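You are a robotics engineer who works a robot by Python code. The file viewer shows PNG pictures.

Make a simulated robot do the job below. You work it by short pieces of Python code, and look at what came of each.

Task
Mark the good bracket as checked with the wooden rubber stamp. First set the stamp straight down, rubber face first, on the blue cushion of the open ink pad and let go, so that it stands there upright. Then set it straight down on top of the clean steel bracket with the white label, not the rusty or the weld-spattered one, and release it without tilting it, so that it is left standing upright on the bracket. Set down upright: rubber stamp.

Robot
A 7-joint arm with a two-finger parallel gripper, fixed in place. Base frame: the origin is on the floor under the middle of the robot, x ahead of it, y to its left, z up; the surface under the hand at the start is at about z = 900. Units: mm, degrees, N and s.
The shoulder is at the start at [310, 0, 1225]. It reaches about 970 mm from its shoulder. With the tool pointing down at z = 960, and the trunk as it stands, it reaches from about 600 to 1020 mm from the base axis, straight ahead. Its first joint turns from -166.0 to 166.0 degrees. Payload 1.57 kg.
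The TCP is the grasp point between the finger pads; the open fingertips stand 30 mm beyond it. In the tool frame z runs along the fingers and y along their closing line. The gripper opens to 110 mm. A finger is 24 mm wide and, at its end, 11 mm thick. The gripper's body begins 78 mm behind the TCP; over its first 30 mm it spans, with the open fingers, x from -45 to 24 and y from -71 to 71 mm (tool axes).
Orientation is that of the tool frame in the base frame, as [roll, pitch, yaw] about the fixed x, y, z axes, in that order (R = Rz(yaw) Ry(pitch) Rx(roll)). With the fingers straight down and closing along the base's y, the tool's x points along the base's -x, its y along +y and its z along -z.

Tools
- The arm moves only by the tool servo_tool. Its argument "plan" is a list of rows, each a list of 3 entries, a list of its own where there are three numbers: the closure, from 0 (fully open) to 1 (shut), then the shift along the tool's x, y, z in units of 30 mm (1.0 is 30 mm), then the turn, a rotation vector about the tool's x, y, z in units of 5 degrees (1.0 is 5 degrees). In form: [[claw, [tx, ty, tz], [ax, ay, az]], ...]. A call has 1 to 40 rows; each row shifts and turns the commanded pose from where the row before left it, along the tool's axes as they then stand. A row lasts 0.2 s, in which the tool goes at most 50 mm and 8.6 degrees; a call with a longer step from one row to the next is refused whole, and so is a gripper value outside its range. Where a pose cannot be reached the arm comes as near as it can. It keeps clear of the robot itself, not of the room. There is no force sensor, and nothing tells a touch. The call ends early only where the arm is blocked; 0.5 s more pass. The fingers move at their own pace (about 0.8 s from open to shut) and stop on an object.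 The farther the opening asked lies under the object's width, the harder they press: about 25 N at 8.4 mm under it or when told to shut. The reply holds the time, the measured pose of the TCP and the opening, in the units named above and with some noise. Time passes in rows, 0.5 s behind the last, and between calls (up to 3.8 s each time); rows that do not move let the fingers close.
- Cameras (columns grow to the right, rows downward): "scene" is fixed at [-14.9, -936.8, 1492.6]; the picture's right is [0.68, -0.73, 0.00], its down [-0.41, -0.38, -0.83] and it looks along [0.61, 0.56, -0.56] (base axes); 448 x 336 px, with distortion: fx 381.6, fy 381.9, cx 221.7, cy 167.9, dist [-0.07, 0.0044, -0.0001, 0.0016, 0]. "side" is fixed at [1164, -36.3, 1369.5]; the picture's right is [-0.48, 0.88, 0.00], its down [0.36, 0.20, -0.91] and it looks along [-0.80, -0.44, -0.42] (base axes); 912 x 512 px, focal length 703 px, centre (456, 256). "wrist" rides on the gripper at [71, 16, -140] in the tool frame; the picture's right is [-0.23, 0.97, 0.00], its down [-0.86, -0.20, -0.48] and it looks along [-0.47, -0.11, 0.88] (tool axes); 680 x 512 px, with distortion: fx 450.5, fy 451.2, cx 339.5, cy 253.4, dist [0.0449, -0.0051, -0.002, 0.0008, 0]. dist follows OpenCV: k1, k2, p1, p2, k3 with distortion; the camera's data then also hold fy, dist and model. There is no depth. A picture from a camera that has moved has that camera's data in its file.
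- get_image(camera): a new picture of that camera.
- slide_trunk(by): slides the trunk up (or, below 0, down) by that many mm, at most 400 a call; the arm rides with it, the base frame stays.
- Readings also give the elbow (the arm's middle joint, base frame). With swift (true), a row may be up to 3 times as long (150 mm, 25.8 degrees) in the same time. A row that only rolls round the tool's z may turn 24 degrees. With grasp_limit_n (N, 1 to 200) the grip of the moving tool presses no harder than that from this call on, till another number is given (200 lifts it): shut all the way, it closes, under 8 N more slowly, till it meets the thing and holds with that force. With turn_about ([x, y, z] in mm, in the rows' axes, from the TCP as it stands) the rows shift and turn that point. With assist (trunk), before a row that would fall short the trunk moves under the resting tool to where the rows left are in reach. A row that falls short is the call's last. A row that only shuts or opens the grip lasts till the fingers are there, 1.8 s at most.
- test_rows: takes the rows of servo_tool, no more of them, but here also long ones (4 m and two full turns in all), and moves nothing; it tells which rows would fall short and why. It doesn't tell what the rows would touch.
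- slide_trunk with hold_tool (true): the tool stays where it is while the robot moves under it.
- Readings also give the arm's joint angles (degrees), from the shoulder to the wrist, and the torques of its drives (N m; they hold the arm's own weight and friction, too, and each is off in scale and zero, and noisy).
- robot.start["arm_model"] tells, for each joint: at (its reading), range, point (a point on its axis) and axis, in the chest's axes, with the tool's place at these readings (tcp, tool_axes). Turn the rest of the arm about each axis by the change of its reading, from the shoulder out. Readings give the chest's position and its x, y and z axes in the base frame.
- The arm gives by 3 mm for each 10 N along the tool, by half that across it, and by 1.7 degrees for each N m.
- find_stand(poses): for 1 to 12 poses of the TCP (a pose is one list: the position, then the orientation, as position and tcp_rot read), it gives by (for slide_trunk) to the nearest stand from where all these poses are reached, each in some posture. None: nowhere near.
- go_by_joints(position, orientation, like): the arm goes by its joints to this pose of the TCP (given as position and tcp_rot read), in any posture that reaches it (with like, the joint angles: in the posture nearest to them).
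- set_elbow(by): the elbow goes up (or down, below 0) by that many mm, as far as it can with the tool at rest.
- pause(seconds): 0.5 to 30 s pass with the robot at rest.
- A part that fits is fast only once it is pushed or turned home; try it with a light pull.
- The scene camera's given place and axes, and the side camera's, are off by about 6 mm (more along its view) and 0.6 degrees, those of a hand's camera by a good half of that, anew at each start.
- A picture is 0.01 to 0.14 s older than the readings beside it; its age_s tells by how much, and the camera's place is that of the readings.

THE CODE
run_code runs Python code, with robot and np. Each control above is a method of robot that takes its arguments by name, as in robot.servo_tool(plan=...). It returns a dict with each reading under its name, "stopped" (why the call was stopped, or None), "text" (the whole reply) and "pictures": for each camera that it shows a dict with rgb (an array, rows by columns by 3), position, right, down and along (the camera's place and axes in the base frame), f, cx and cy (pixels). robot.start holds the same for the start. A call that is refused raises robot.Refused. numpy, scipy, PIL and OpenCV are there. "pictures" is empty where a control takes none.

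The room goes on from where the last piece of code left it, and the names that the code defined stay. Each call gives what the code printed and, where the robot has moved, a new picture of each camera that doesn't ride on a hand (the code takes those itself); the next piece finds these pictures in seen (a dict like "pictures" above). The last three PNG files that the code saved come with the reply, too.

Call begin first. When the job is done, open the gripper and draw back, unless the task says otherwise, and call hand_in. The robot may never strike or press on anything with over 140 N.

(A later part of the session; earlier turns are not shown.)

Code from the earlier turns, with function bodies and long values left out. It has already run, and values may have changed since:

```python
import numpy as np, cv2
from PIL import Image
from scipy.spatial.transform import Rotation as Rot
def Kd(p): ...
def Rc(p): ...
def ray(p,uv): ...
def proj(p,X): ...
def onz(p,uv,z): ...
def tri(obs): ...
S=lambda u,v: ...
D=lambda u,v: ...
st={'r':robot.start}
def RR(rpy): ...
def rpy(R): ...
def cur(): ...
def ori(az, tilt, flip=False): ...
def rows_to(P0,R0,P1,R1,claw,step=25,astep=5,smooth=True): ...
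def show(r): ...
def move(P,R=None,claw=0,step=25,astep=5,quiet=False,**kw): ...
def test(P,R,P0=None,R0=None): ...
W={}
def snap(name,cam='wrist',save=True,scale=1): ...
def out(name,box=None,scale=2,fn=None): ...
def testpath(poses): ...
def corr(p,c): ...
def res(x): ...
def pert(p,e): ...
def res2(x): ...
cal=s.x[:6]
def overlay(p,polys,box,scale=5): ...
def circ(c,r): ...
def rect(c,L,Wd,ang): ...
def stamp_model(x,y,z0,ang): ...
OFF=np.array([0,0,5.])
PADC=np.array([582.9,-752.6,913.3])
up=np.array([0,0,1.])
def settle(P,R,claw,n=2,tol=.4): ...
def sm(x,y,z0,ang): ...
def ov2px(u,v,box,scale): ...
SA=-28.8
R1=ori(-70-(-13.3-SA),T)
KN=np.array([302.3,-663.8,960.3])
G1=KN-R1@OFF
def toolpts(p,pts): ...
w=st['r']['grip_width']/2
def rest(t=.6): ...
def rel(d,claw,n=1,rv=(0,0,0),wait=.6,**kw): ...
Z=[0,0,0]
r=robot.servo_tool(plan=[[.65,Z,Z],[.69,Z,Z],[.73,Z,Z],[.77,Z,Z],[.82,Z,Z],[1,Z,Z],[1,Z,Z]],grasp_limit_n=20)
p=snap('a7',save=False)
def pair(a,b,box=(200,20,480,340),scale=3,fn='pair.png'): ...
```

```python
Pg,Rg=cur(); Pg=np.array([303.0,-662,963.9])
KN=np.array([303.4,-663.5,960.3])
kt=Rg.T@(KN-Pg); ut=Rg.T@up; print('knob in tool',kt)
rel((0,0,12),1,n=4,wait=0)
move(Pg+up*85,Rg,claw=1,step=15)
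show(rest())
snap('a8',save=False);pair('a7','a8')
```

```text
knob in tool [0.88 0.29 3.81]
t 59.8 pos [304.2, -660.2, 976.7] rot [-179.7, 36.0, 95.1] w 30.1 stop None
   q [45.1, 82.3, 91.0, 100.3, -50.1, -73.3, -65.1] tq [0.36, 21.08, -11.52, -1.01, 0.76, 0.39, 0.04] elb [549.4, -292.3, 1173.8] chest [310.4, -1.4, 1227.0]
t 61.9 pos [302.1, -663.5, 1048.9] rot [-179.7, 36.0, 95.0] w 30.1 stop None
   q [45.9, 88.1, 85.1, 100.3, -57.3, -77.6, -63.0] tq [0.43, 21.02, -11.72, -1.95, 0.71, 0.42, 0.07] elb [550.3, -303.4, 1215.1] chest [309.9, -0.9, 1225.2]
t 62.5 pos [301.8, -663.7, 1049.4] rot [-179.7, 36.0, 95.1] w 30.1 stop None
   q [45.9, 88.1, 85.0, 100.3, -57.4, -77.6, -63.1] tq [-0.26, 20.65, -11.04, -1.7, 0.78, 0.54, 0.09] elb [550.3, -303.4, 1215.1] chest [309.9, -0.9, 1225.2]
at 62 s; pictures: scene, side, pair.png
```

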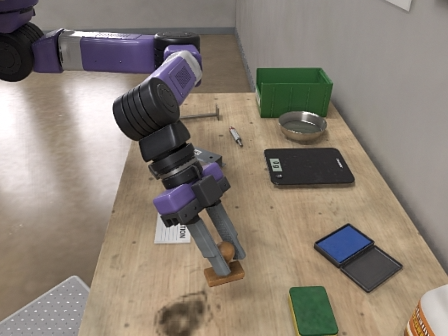

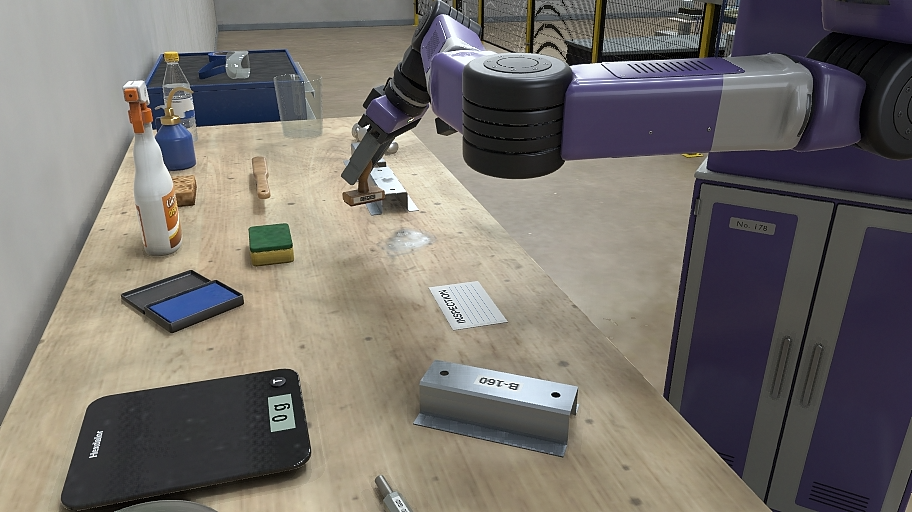

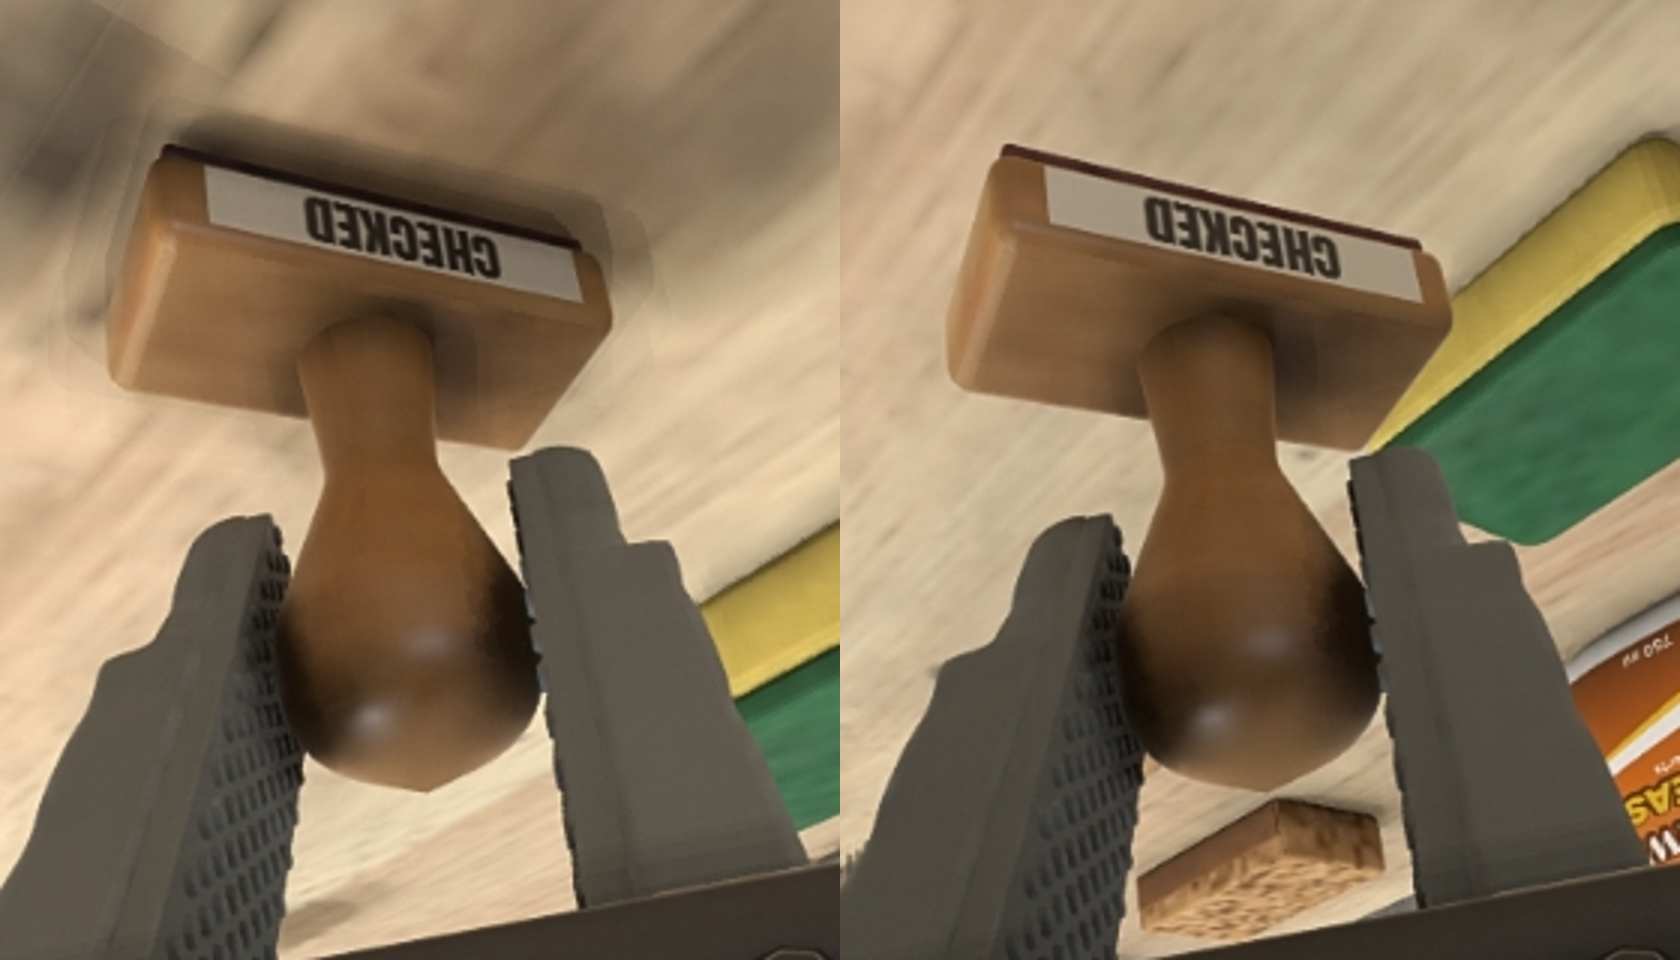

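```python
Rz=lambda a:Rot.from_euler('z',a,degrees=True).as_matrix()
R2=Rz(-13.3-SA)@Rg; G2=PADC+[0,0,61]-R2@kt; print(G2)
move(np.r_[G2[:2],1045],R2,claw=1,step=18,astep=3)
move(G2+up*45,R2,claw=1,step=10)
show(rest())
print('err',cur()[0]-G2, np.degrees(Rot.from_matrix(cur()[1]@R2.T).as_rotvec()))
p=snap('b1',save=False)
def held(p):
    P,R=p['tcp'];k=P+R@kt;return k
k=held(p)
Image.fromarray(overlay(corr(p,cal),[(rect(PADC,98.7,61,-13.3),(255,255,0)),(rect((k[0],k[1],PADC[2]),57,25,-13.3),(255,255,255))]+sm(k[0],k[1],k[2]-61,-13.3),(140,0,560,340),3)).save('ov.png')
```

```text
[ 582.11 -751.26  977.9 ]
t 66.9 pos [584.4, -750.3, 1045.3] rot [-179.4, 36.1, 110.4] w 30.1 stop None
   q [40.9, 85.4, 80.6, 62.8, -61.3, -66.1, -36.5] tq [-0.07, 25.34, -9.41, -0.63, 0.62, 0.9, 0.09] elb [575.7, -278.8, 1209.9] chest [310.9, -2.0, 1234.8]
t 68.5 pos [578.4, -751.9, 1021.4] rot [180.0, 35.6, 110.6] w 30.1 stop None
   q [41.5, 83.6, 81.3, 62.5, -59.4, -65.3, -37.5] tq [-0.9, 25.9, -8.95, -0.86, 0.56, 0.66, 0.09] elb [568.6, -280.4, 1196.9] chest [310.9, -2.0, 1234.8]
t 69.1 pos [578.9, -751.7, 1021.5] rot [179.9, 35.7, 110.8] w 30.1 stop None
   q [41.5, 83.6, 81.3, 62.5, -59.4, -65.4, -37.6] tq [-0.33, 25.77, -9.32, -0.43, 0.53, 0.79, 0.08] elb [570.3, -276.6, 1202.2] chest [310.9, -2.0, 1234.8]
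err [-3.21 -0.44 43.6 ] [ 0.4  -0.2   0.43]
at 69 s; pictures: scene, side, ov.png
```

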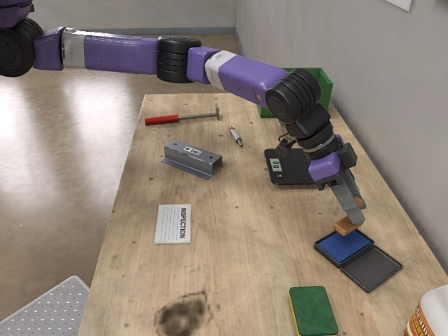

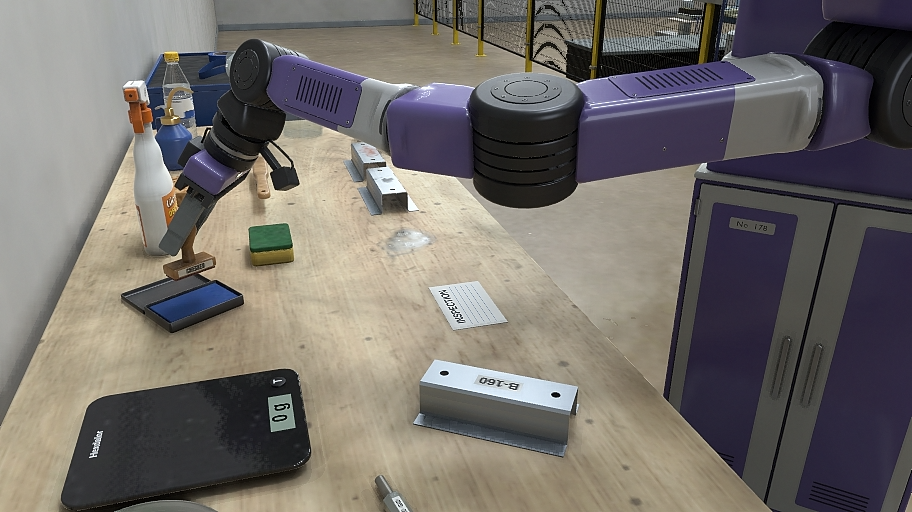

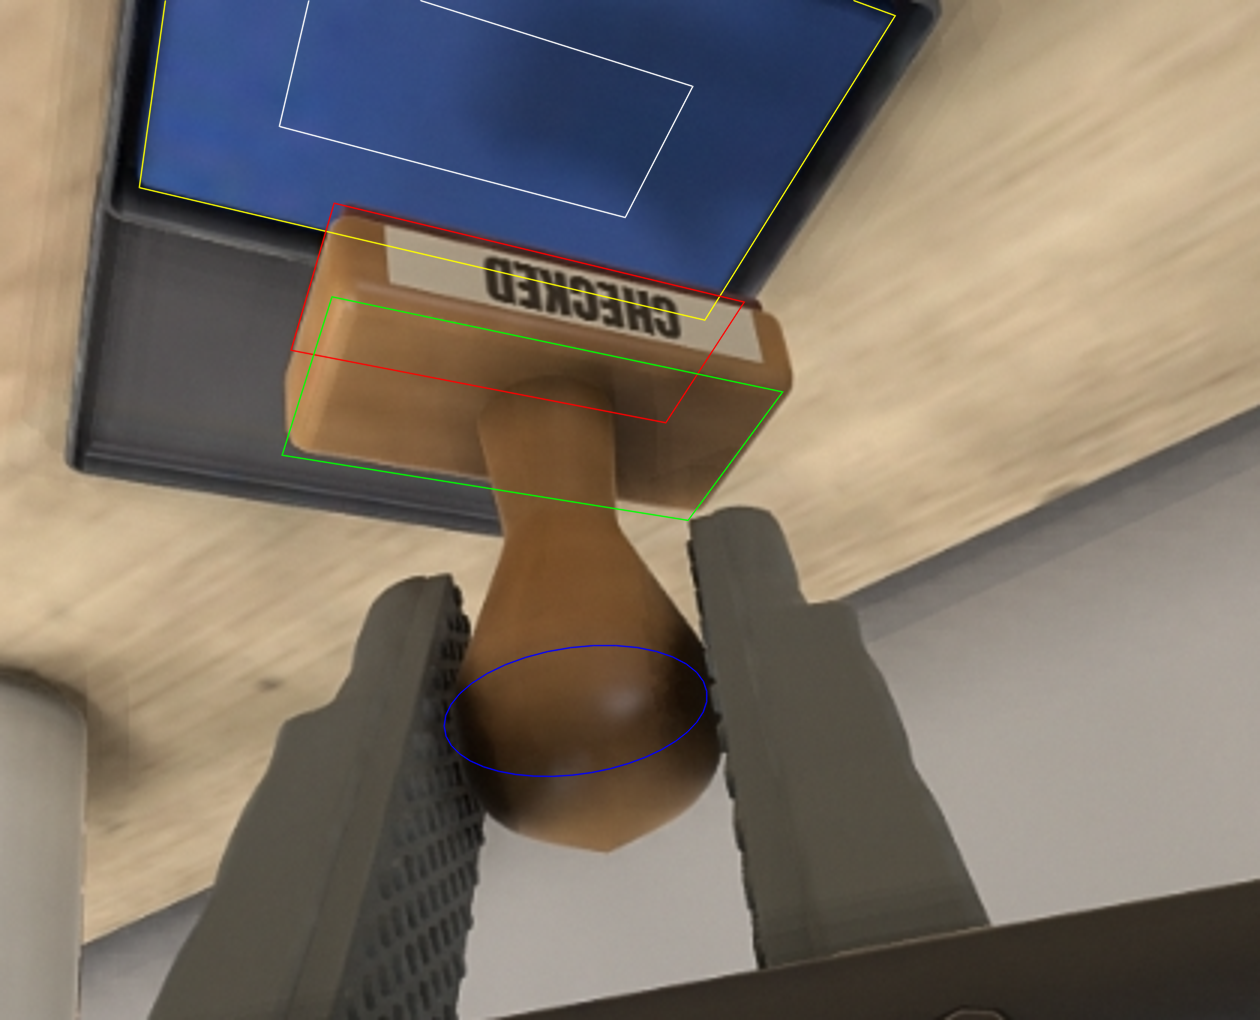

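```python
rel((2.0,0,-3),1,n=2,rv=(-.25,.1,-.3))
dz=cur()[0][2]-G2[2]
rel((0,0,-(dz-6)),1,n=8)
print('err',cur()[0]-G2, np.degrees(Rot.from_matrix(cur()[1]@R2.T).as_rotvec()))
p=snap('b2',save=False);k=held(p)
Image.fromarray(overlay(corr(p,cal),[(rect(PADC,98.7,61,-13.3),(255,255,0)),(rect((k[0],k[1],PADC[2]),57,25,-13.3),(255,255,255))],(140,0,560,340),3)).save('ov.png')
```

```text
t 70.5 pos [581.1, -751.4, 1019.0] rot [-179.8, 36.1, 110.8] w 30.1 stop None
   q [41.1, 83.1, 81.4, 63.1, -58.7, -64.7, -38.1] tq [-0.23, 25.62, -9.36, -0.26, 0.52, 0.78, 0.06] elb [572.7, -277.2, 1195.2] chest [310.9, -2.0, 1234.8]
t 73.0 pos [580.4, -751.2, 981.8] rot [-179.8, 36.1, 110.8] w 30.1 stop None
   q [41.3, 80.1, 82.1, 62.4, -56.2, -62.4, -38.4] tq [-0.29, 25.72, -9.36, -0.1, 0.51, 0.79, 0.06] elb [569.1, -276.7, 1175.9] chest [310.9, -2.0, 1234.8]
err [-1.71  0.06  3.9 ] [-0.06 -0.11  0.26]
at 73 s; pictures: scene, side, ov.png
```

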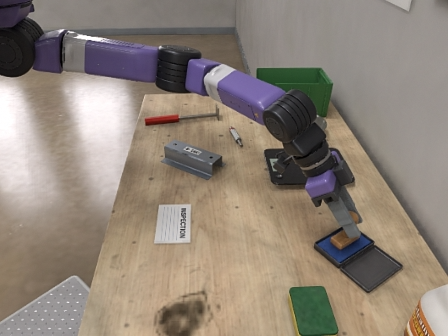

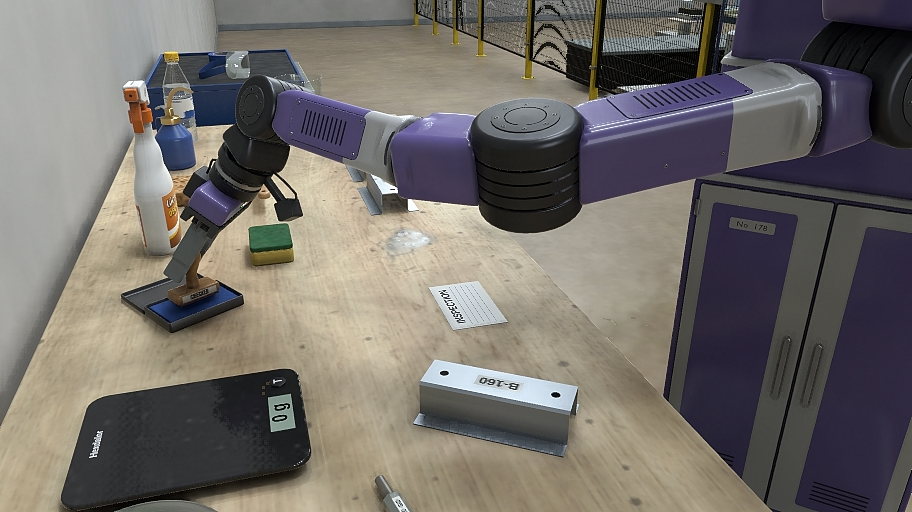

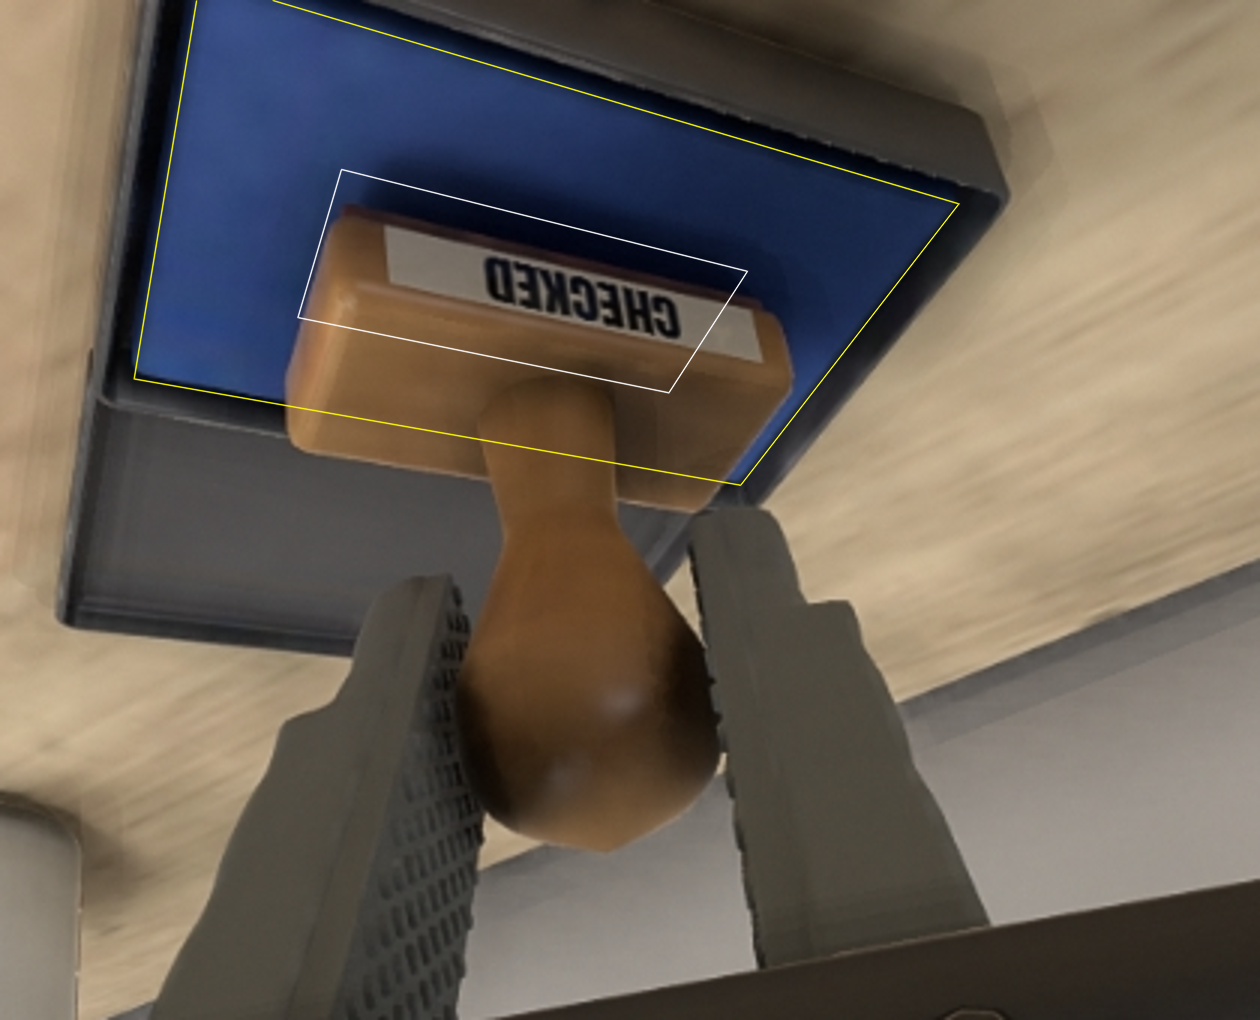

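```python
def creep(zmin,maxn,step=1.0,drop=1.3):
    base=np.mean([rest(.5)['joint torques'] for i in range(2)],0)
    for i in range(maxn):
        P0,R0=cur()
        r=robot.servo_tool(plan=[[1,(R0.T@(-up*step)/30).tolist(),Z]]);st['r']=r
        r2=rest(.5)
        dq=(np.array(r['joint torques'])+r2['joint torques'])/2-base
        print(i,r2['position'],r2['tcp_rot'],'dtq',dq.round(2),r['stopped'])
        if dq[1]<-drop or r2['position'][2]<zmin: break
creep(G2[2]-2.5,7)
p=snap('b3',save=False);pair('b2','b3',box=(170,0,490,320))
```

```text
0 [581.4, -750.6, 982.5] [-179.8, 36.1, 110.8] dtq [ 0.18 -0.11 -0.04 -0.21  0.03  0.01  0.01] None
1 [581.7, -750.2, 981.5] [-179.8, 36.1, 110.8] dtq [-0.13 -0.2  -0.1   0.1  -0.02  0.03  0.  ] None
2 [581.9, -750.0, 980.0] [-179.8, 36.1, 110.8] dtq [-0.01 -0.07 -0.05  0.14  0.    0.05  0.02] None
3 [581.0, -750.7, 980.0] [-179.8, 36.1, 110.8] dtq [-0.07 -0.22  0.12  0.04  0.02  0.02 -0.02] None
4 [580.4, -751.2, 978.9] [-179.7, 36.2, 111.0] dtq [ 0.08 -0.06 -0.19 -0.3  -0.05 -0.06  0.02] None
5 [581.3, -749.5, 977.4] [-179.7, 36.2, 111.0] dtq [ 0.1   0.18  0.1  -0.16  0.    0.02 -0.02] None
6 [581.3, -749.7, 977.1] [-179.7, 36.3, 111.0] dtq [ 0.46 -1.22  0.46 -0.23 -0.26 -0.22  0.  ] None
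at 81 s; pictures: scene, side, pair.png
```

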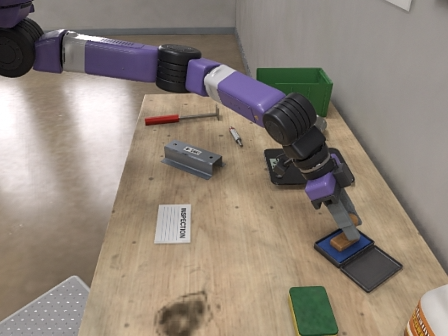

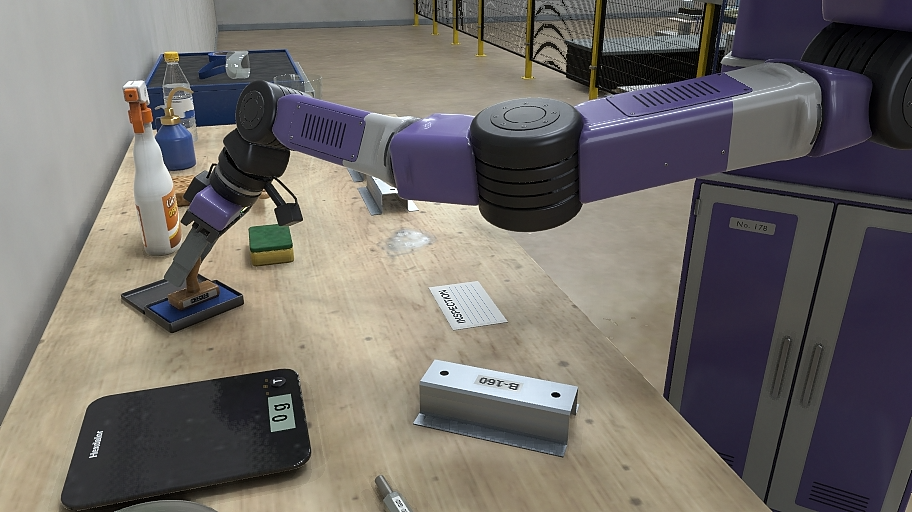

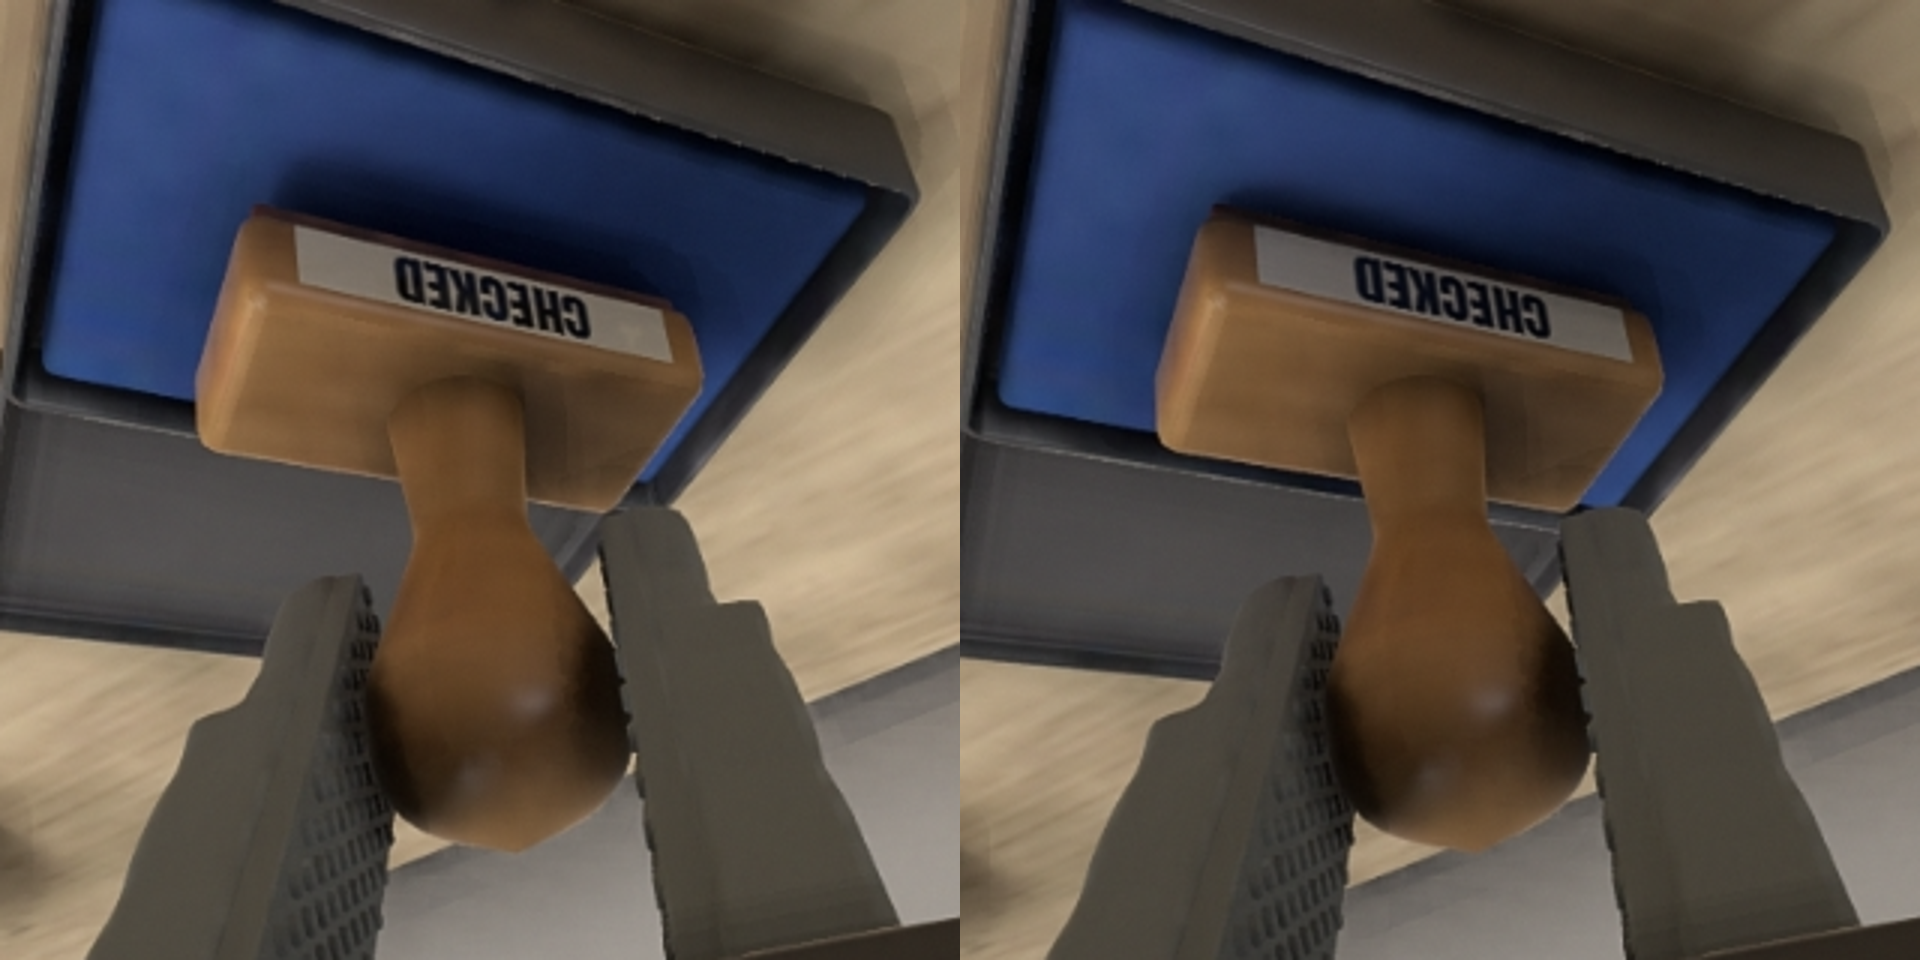

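```python
Pp,Rp=cur()
r=robot.servo_tool(plan=[[c,Z,Z] for c in (.78,.74,.70,.66,.6,.52,.45,.4,.4)]);st['r']=r;show(r)
show(rest(1))
snap('b4',save=False)
rel(-Rp[:,2]*70,.4,n=7,wait=2.5)
p=snap('b5',save=False)
pair('b3','b4',box=(170,0,490,320))
KP=Pp+Rp@kt;KP[2]=PADC[2]+61;print(KP)
Image.fromarray(overlay(corr(p,cal),[(rect(PADC,98.7,61,-13.3),(255,255,0))]+sm(KP[0],KP[1],PADC[2],-13.3),(140,0,560,340),3)).save('ov.png')
```

```text
t 84.2 pos [581.2, -749.6, 977.2] rot [-179.7, 36.1, 110.5] w 65.8 stop None
   q [41.3, 80.5, 83.6, 61.9, -57.4, -61.2, -38.1] tq [-0.11, 24.78, -9.05, -0.41, 0.55, 0.73, 0.0] elb [570.1, -278.9, 1177.3] chest [310.2, -0.1, 1234.0]
t 85.2 pos [581.2, -749.6, 977.0] rot [-179.7, 36.1, 110.5] w 65.8 stop None
   q [41.3, 80.5, 83.6, 61.9, -57.4, -61.2, -38.1] tq [-0.22, 25.12, -9.2, -0.27, 0.48, 0.73, 0.06] elb [570.1, -278.9, 1177.3] chest [310.2, -0.1, 1234.0]
t 89.4 pos [565.7, -712.4, 1033.0] rot [-179.8, 36.0, 110.4] w 65.8 stop None
   q [34.8, 83.3, 81.3, 76.9, -57.3, -69.7, -44.0] tq [-0.15, 23.67, -10.2, -0.57, 0.58, 0.67, 0.08] elb [598.5, -244.7, 1198.3] chest [310.2, 0.0, 1234.0]
[ 582.1  -751.05  974.3 ]
at 89 s; pictures: scene, side, pair.png, ov.png
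```

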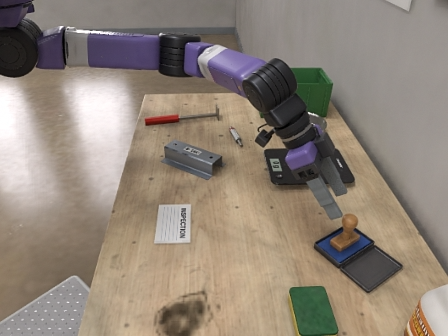

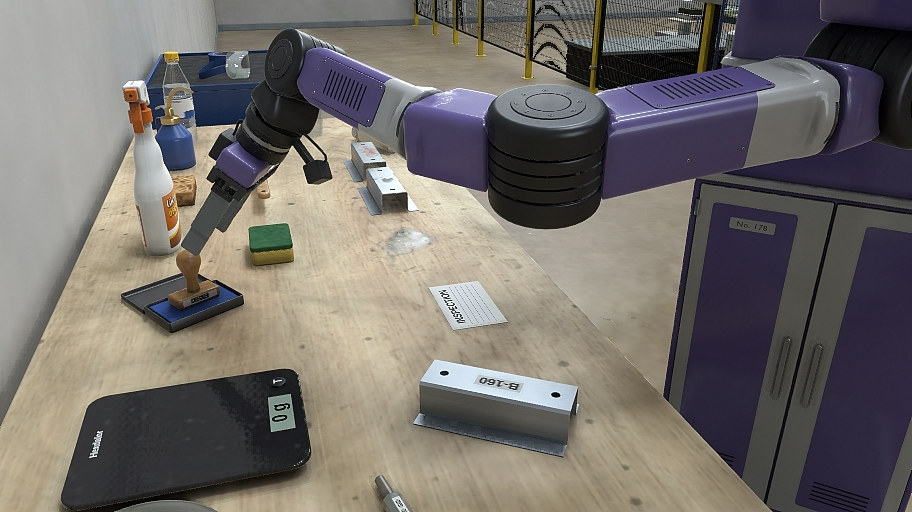

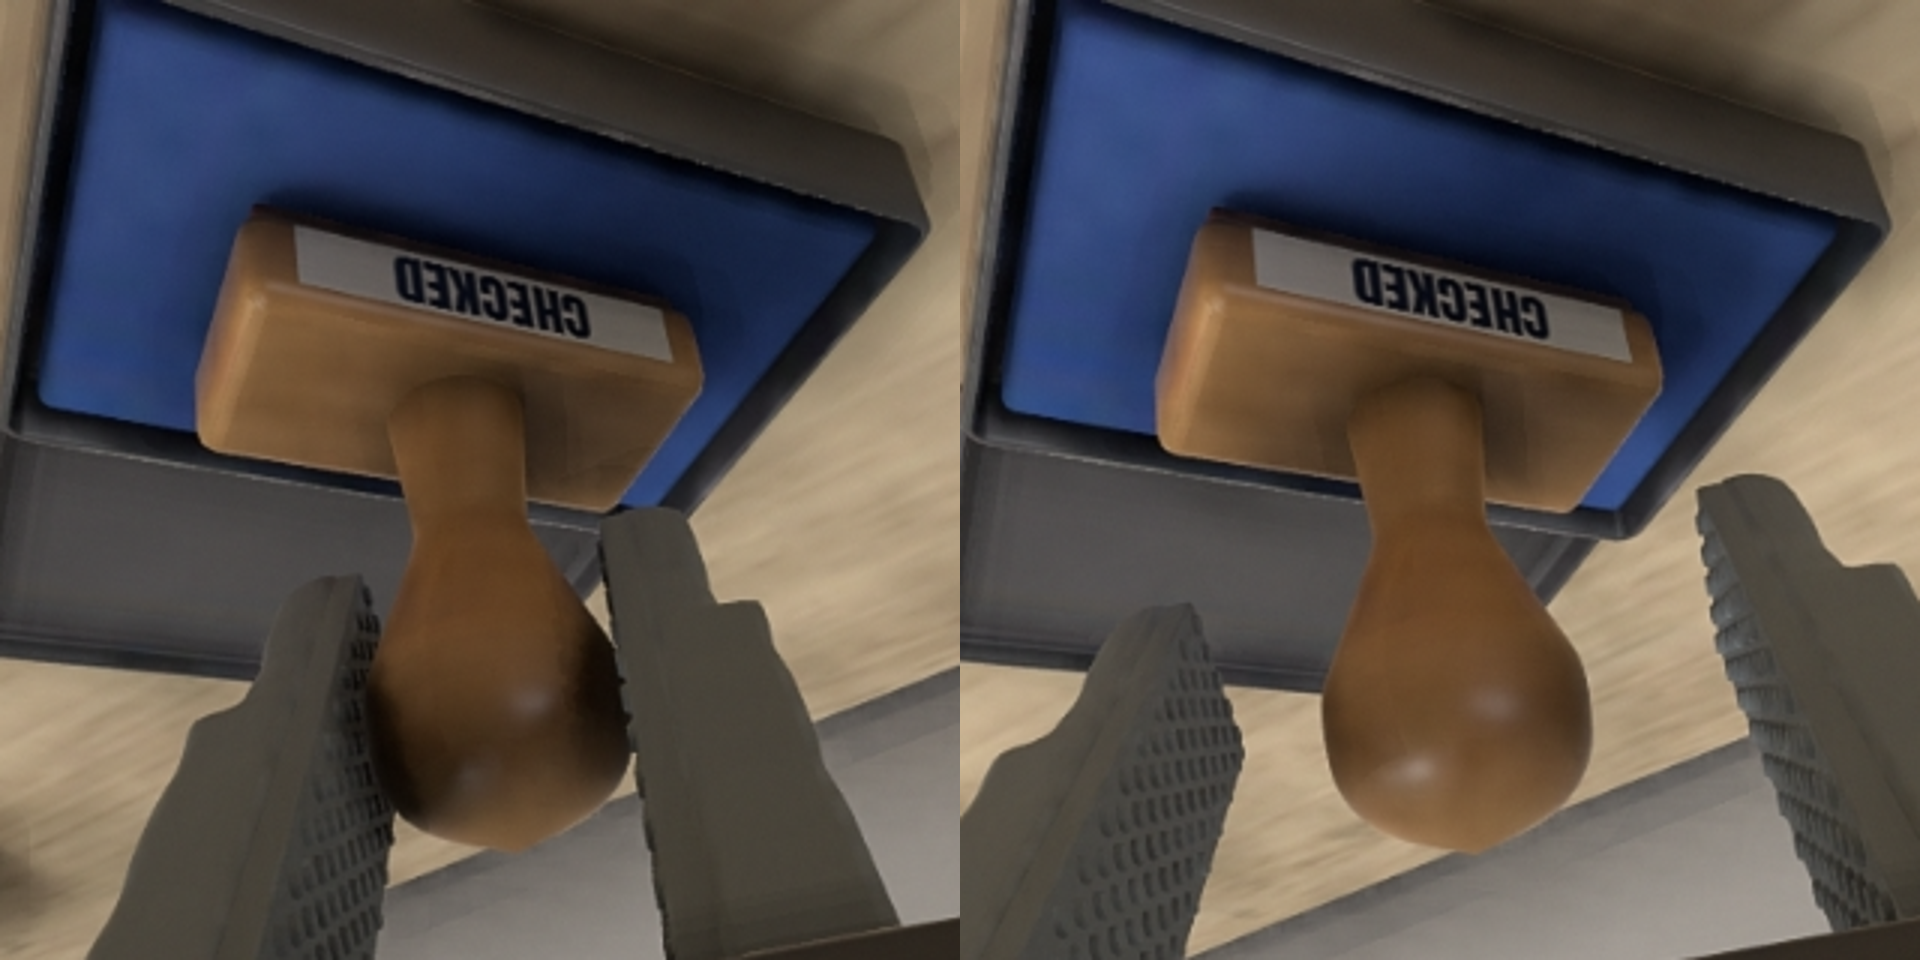

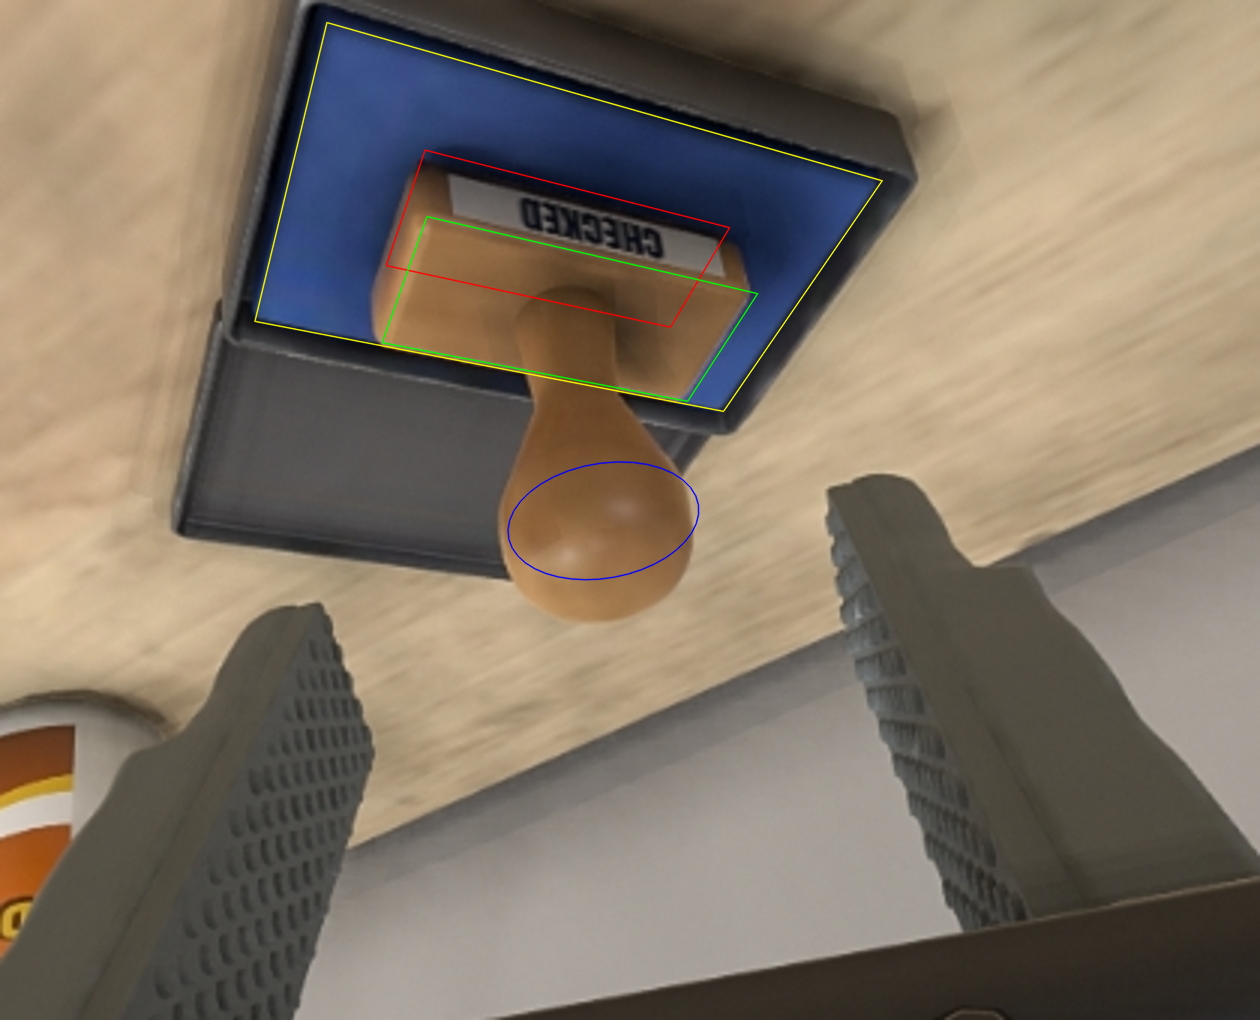

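```python
rel(Rp[:,2]*70,.4,n=9,wait=.8)
p=snap('b6',save=False)
pair('b4','b6',box=(170,0,490,320))
def shift(a,b,box):
    g=lambda n:cv2.cvtColor(W[n]['rgb'],cv2.COLOR_RGB2GRAY).astype(np.float32)
    t=g(a)[box[1]:box[3],box[0]:box[2]]
    m=cv2.matchTemplate(g(b),t,cv2.TM_CCOEFF_NORMED);_,mx,_,loc=cv2.minMaxLoc(m)
    x,y=loc;sub=lambda l,c,r:(l-r)/(2*(l-2*c+r))
    return round(mx,3),round(float(x-box[0]+sub(*m[y,x-1:x+2])),2),round(float(y-box[1]+sub(*m[y-1:y+2,x])),2)
LB=(295,82,372,116)
print('label',shift('a7','b6',LB),shift('a7','b4',LB),shift('a7','b3',LB))
```

```text
t 92.4 pos [581.3, -750.3, 976.0] rot [-179.7, 36.0, 110.5] w 65.8 stop None
   q [41.4, 79.2, 81.5, 61.8, -55.8, -62.1, -37.2] tq [-0.23, 25.18, -9.12, 0.07, 0.45, 0.73, 0.07] elb [567.4, -278.4, 1169.6] chest [310.2, -0.1, 1234.0]
label (0.864, -2.31, 3.17) (0.873, -0.82, 0.17) (0.903, 0.02, -0.12)
at 92 s; pictures: scene, side, pair.png
```

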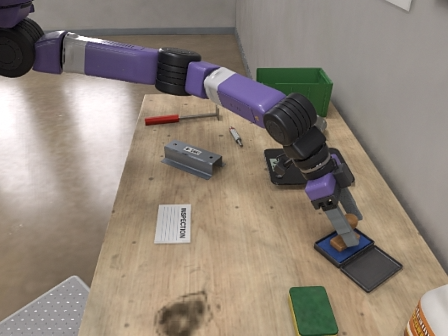

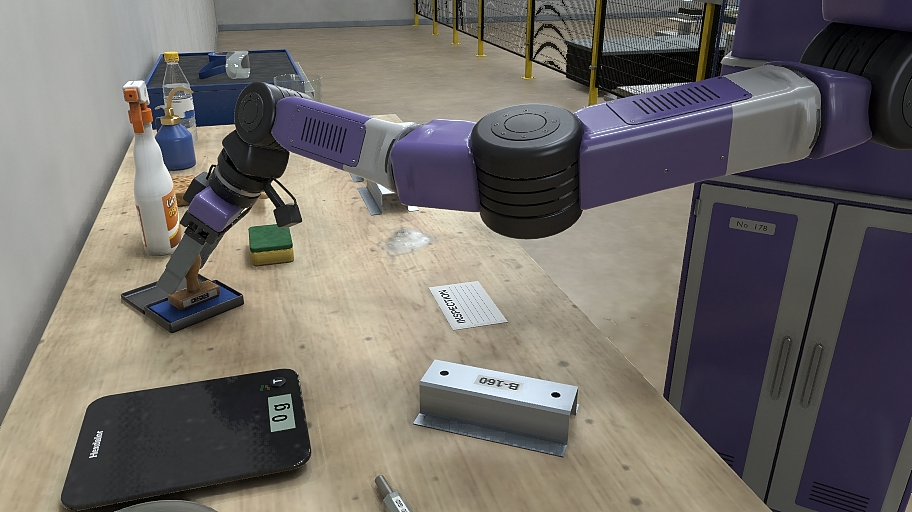

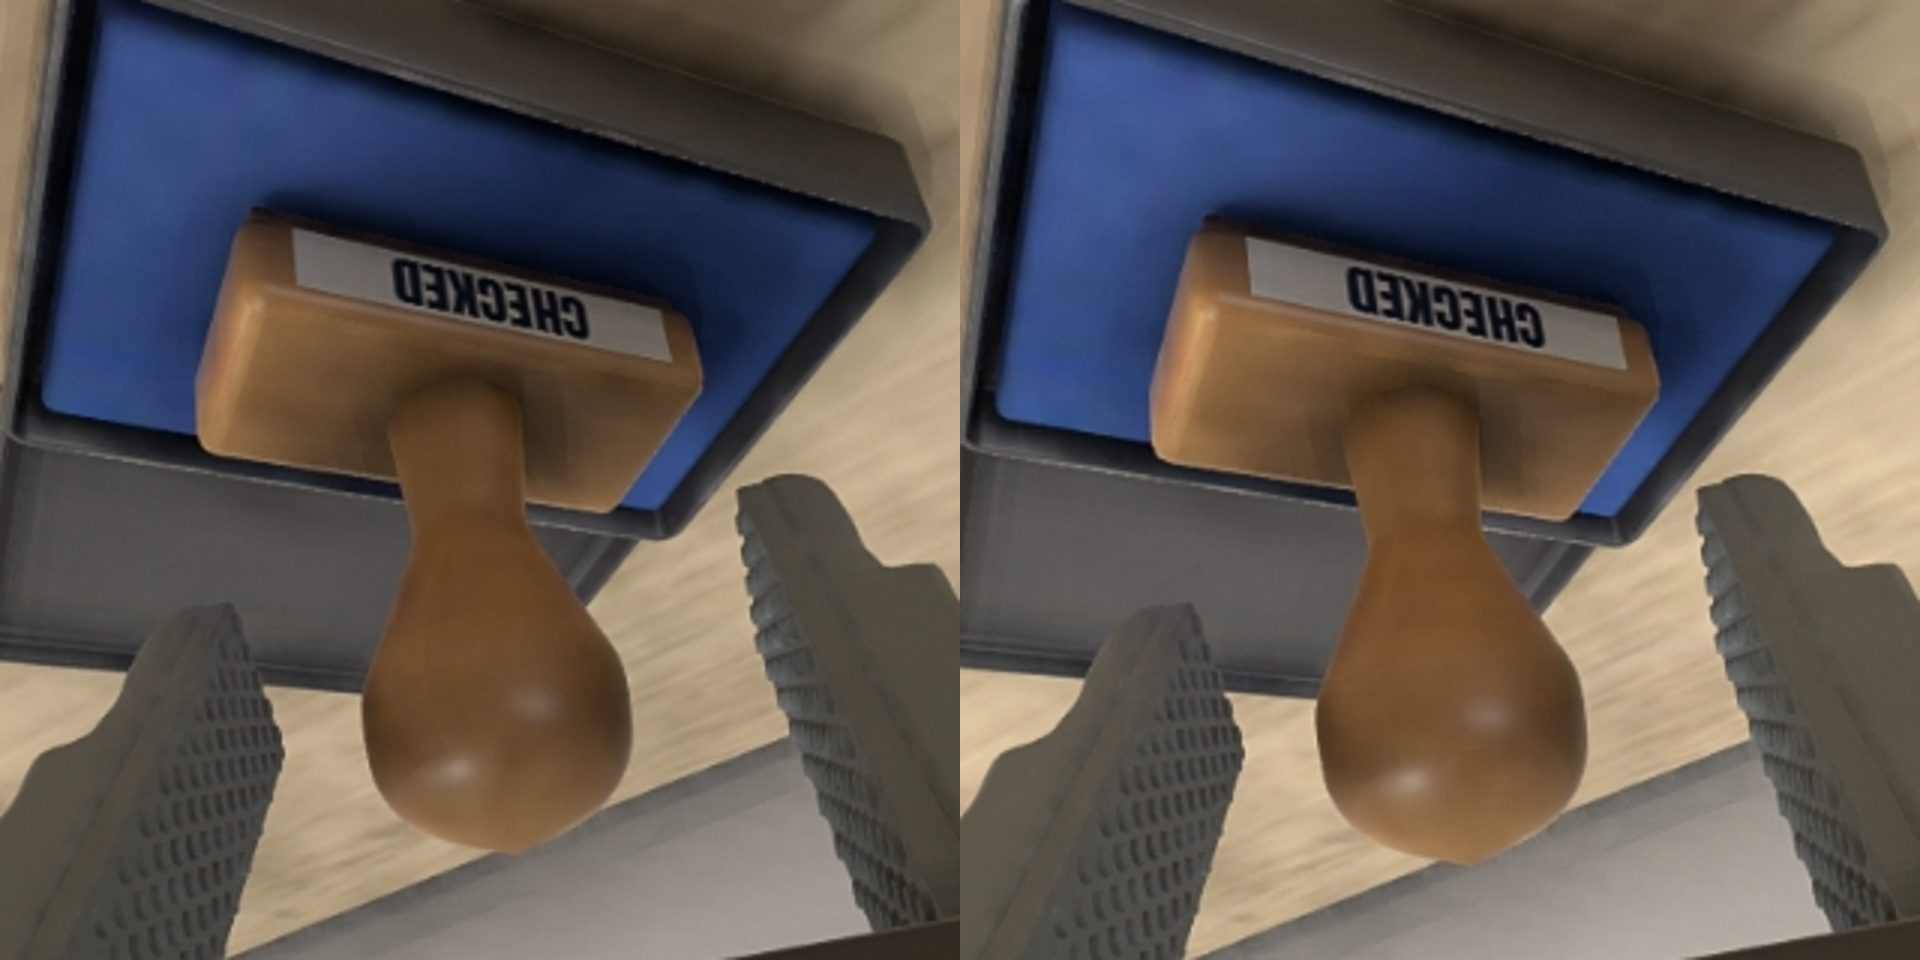

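```python
rel(-Rp[:,1]*.8+up*.8,.6,n=2)
snap('b7',save=False);print('label',shift('a7','b7',LB))
r=robot.servo_tool(plan=[[.65,Z,Z],[.69,Z,Z],[.73,Z,Z],[.77,Z,Z],[.82,Z,Z],[1,Z,Z],[1,Z,Z]],grasp_limit_n=20);st['r']=r;show(r)
show(rest(.8))
snap('b8',save=False);print('label',shift('a7','b8',LB))
pair('b7','b8',box=(170,0,490,320))
```

```text
t 94.4 pos [580.5, -751.8, 977.5] rot [-179.6, 35.9, 110.4] w 43.5 stop None
   q [41.6, 79.4, 81.4, 61.6, -56.0, -62.4, -37.1] tq [0.06, 25.09, -8.93, 0.04, 0.46, 0.76, 0.06] elb [564.9, -276.9, 1172.1] chest [310.2, -0.1, 1234.0]
label (0.894, -0.91, -0.87)
t 96.2 pos [580.4, -751.8, 977.3] rot [-179.9, 36.1, 110.3] w 29.8 stop None
   q [41.5, 79.3, 81.4, 61.9, -55.6, -62.3, -37.3] tq [-0.33, 25.56, -9.23, 0.2, 0.51, 0.79, 0.05] elb [567.2, -275.7, 1169.6] chest [310.2, -0.1, 1234.0]
t 97.0 pos [580.4, -751.8, 977.3] rot [-179.9, 36.1, 110.3] w 29.8 stop None
   q [41.5, 79.3, 81.4, 61.9, -55.6, -62.3, -37.3] tq [-0.17, 25.27, -8.98, 0.05, 0.49, 0.83, 0.06] elb [567.2, -275.7, 1169.6] chest [310.2, -0.1, 1234.0]
label (0.89, -1.01, -0.09)
at 97 s; pictures: scene, side, pair.png
```

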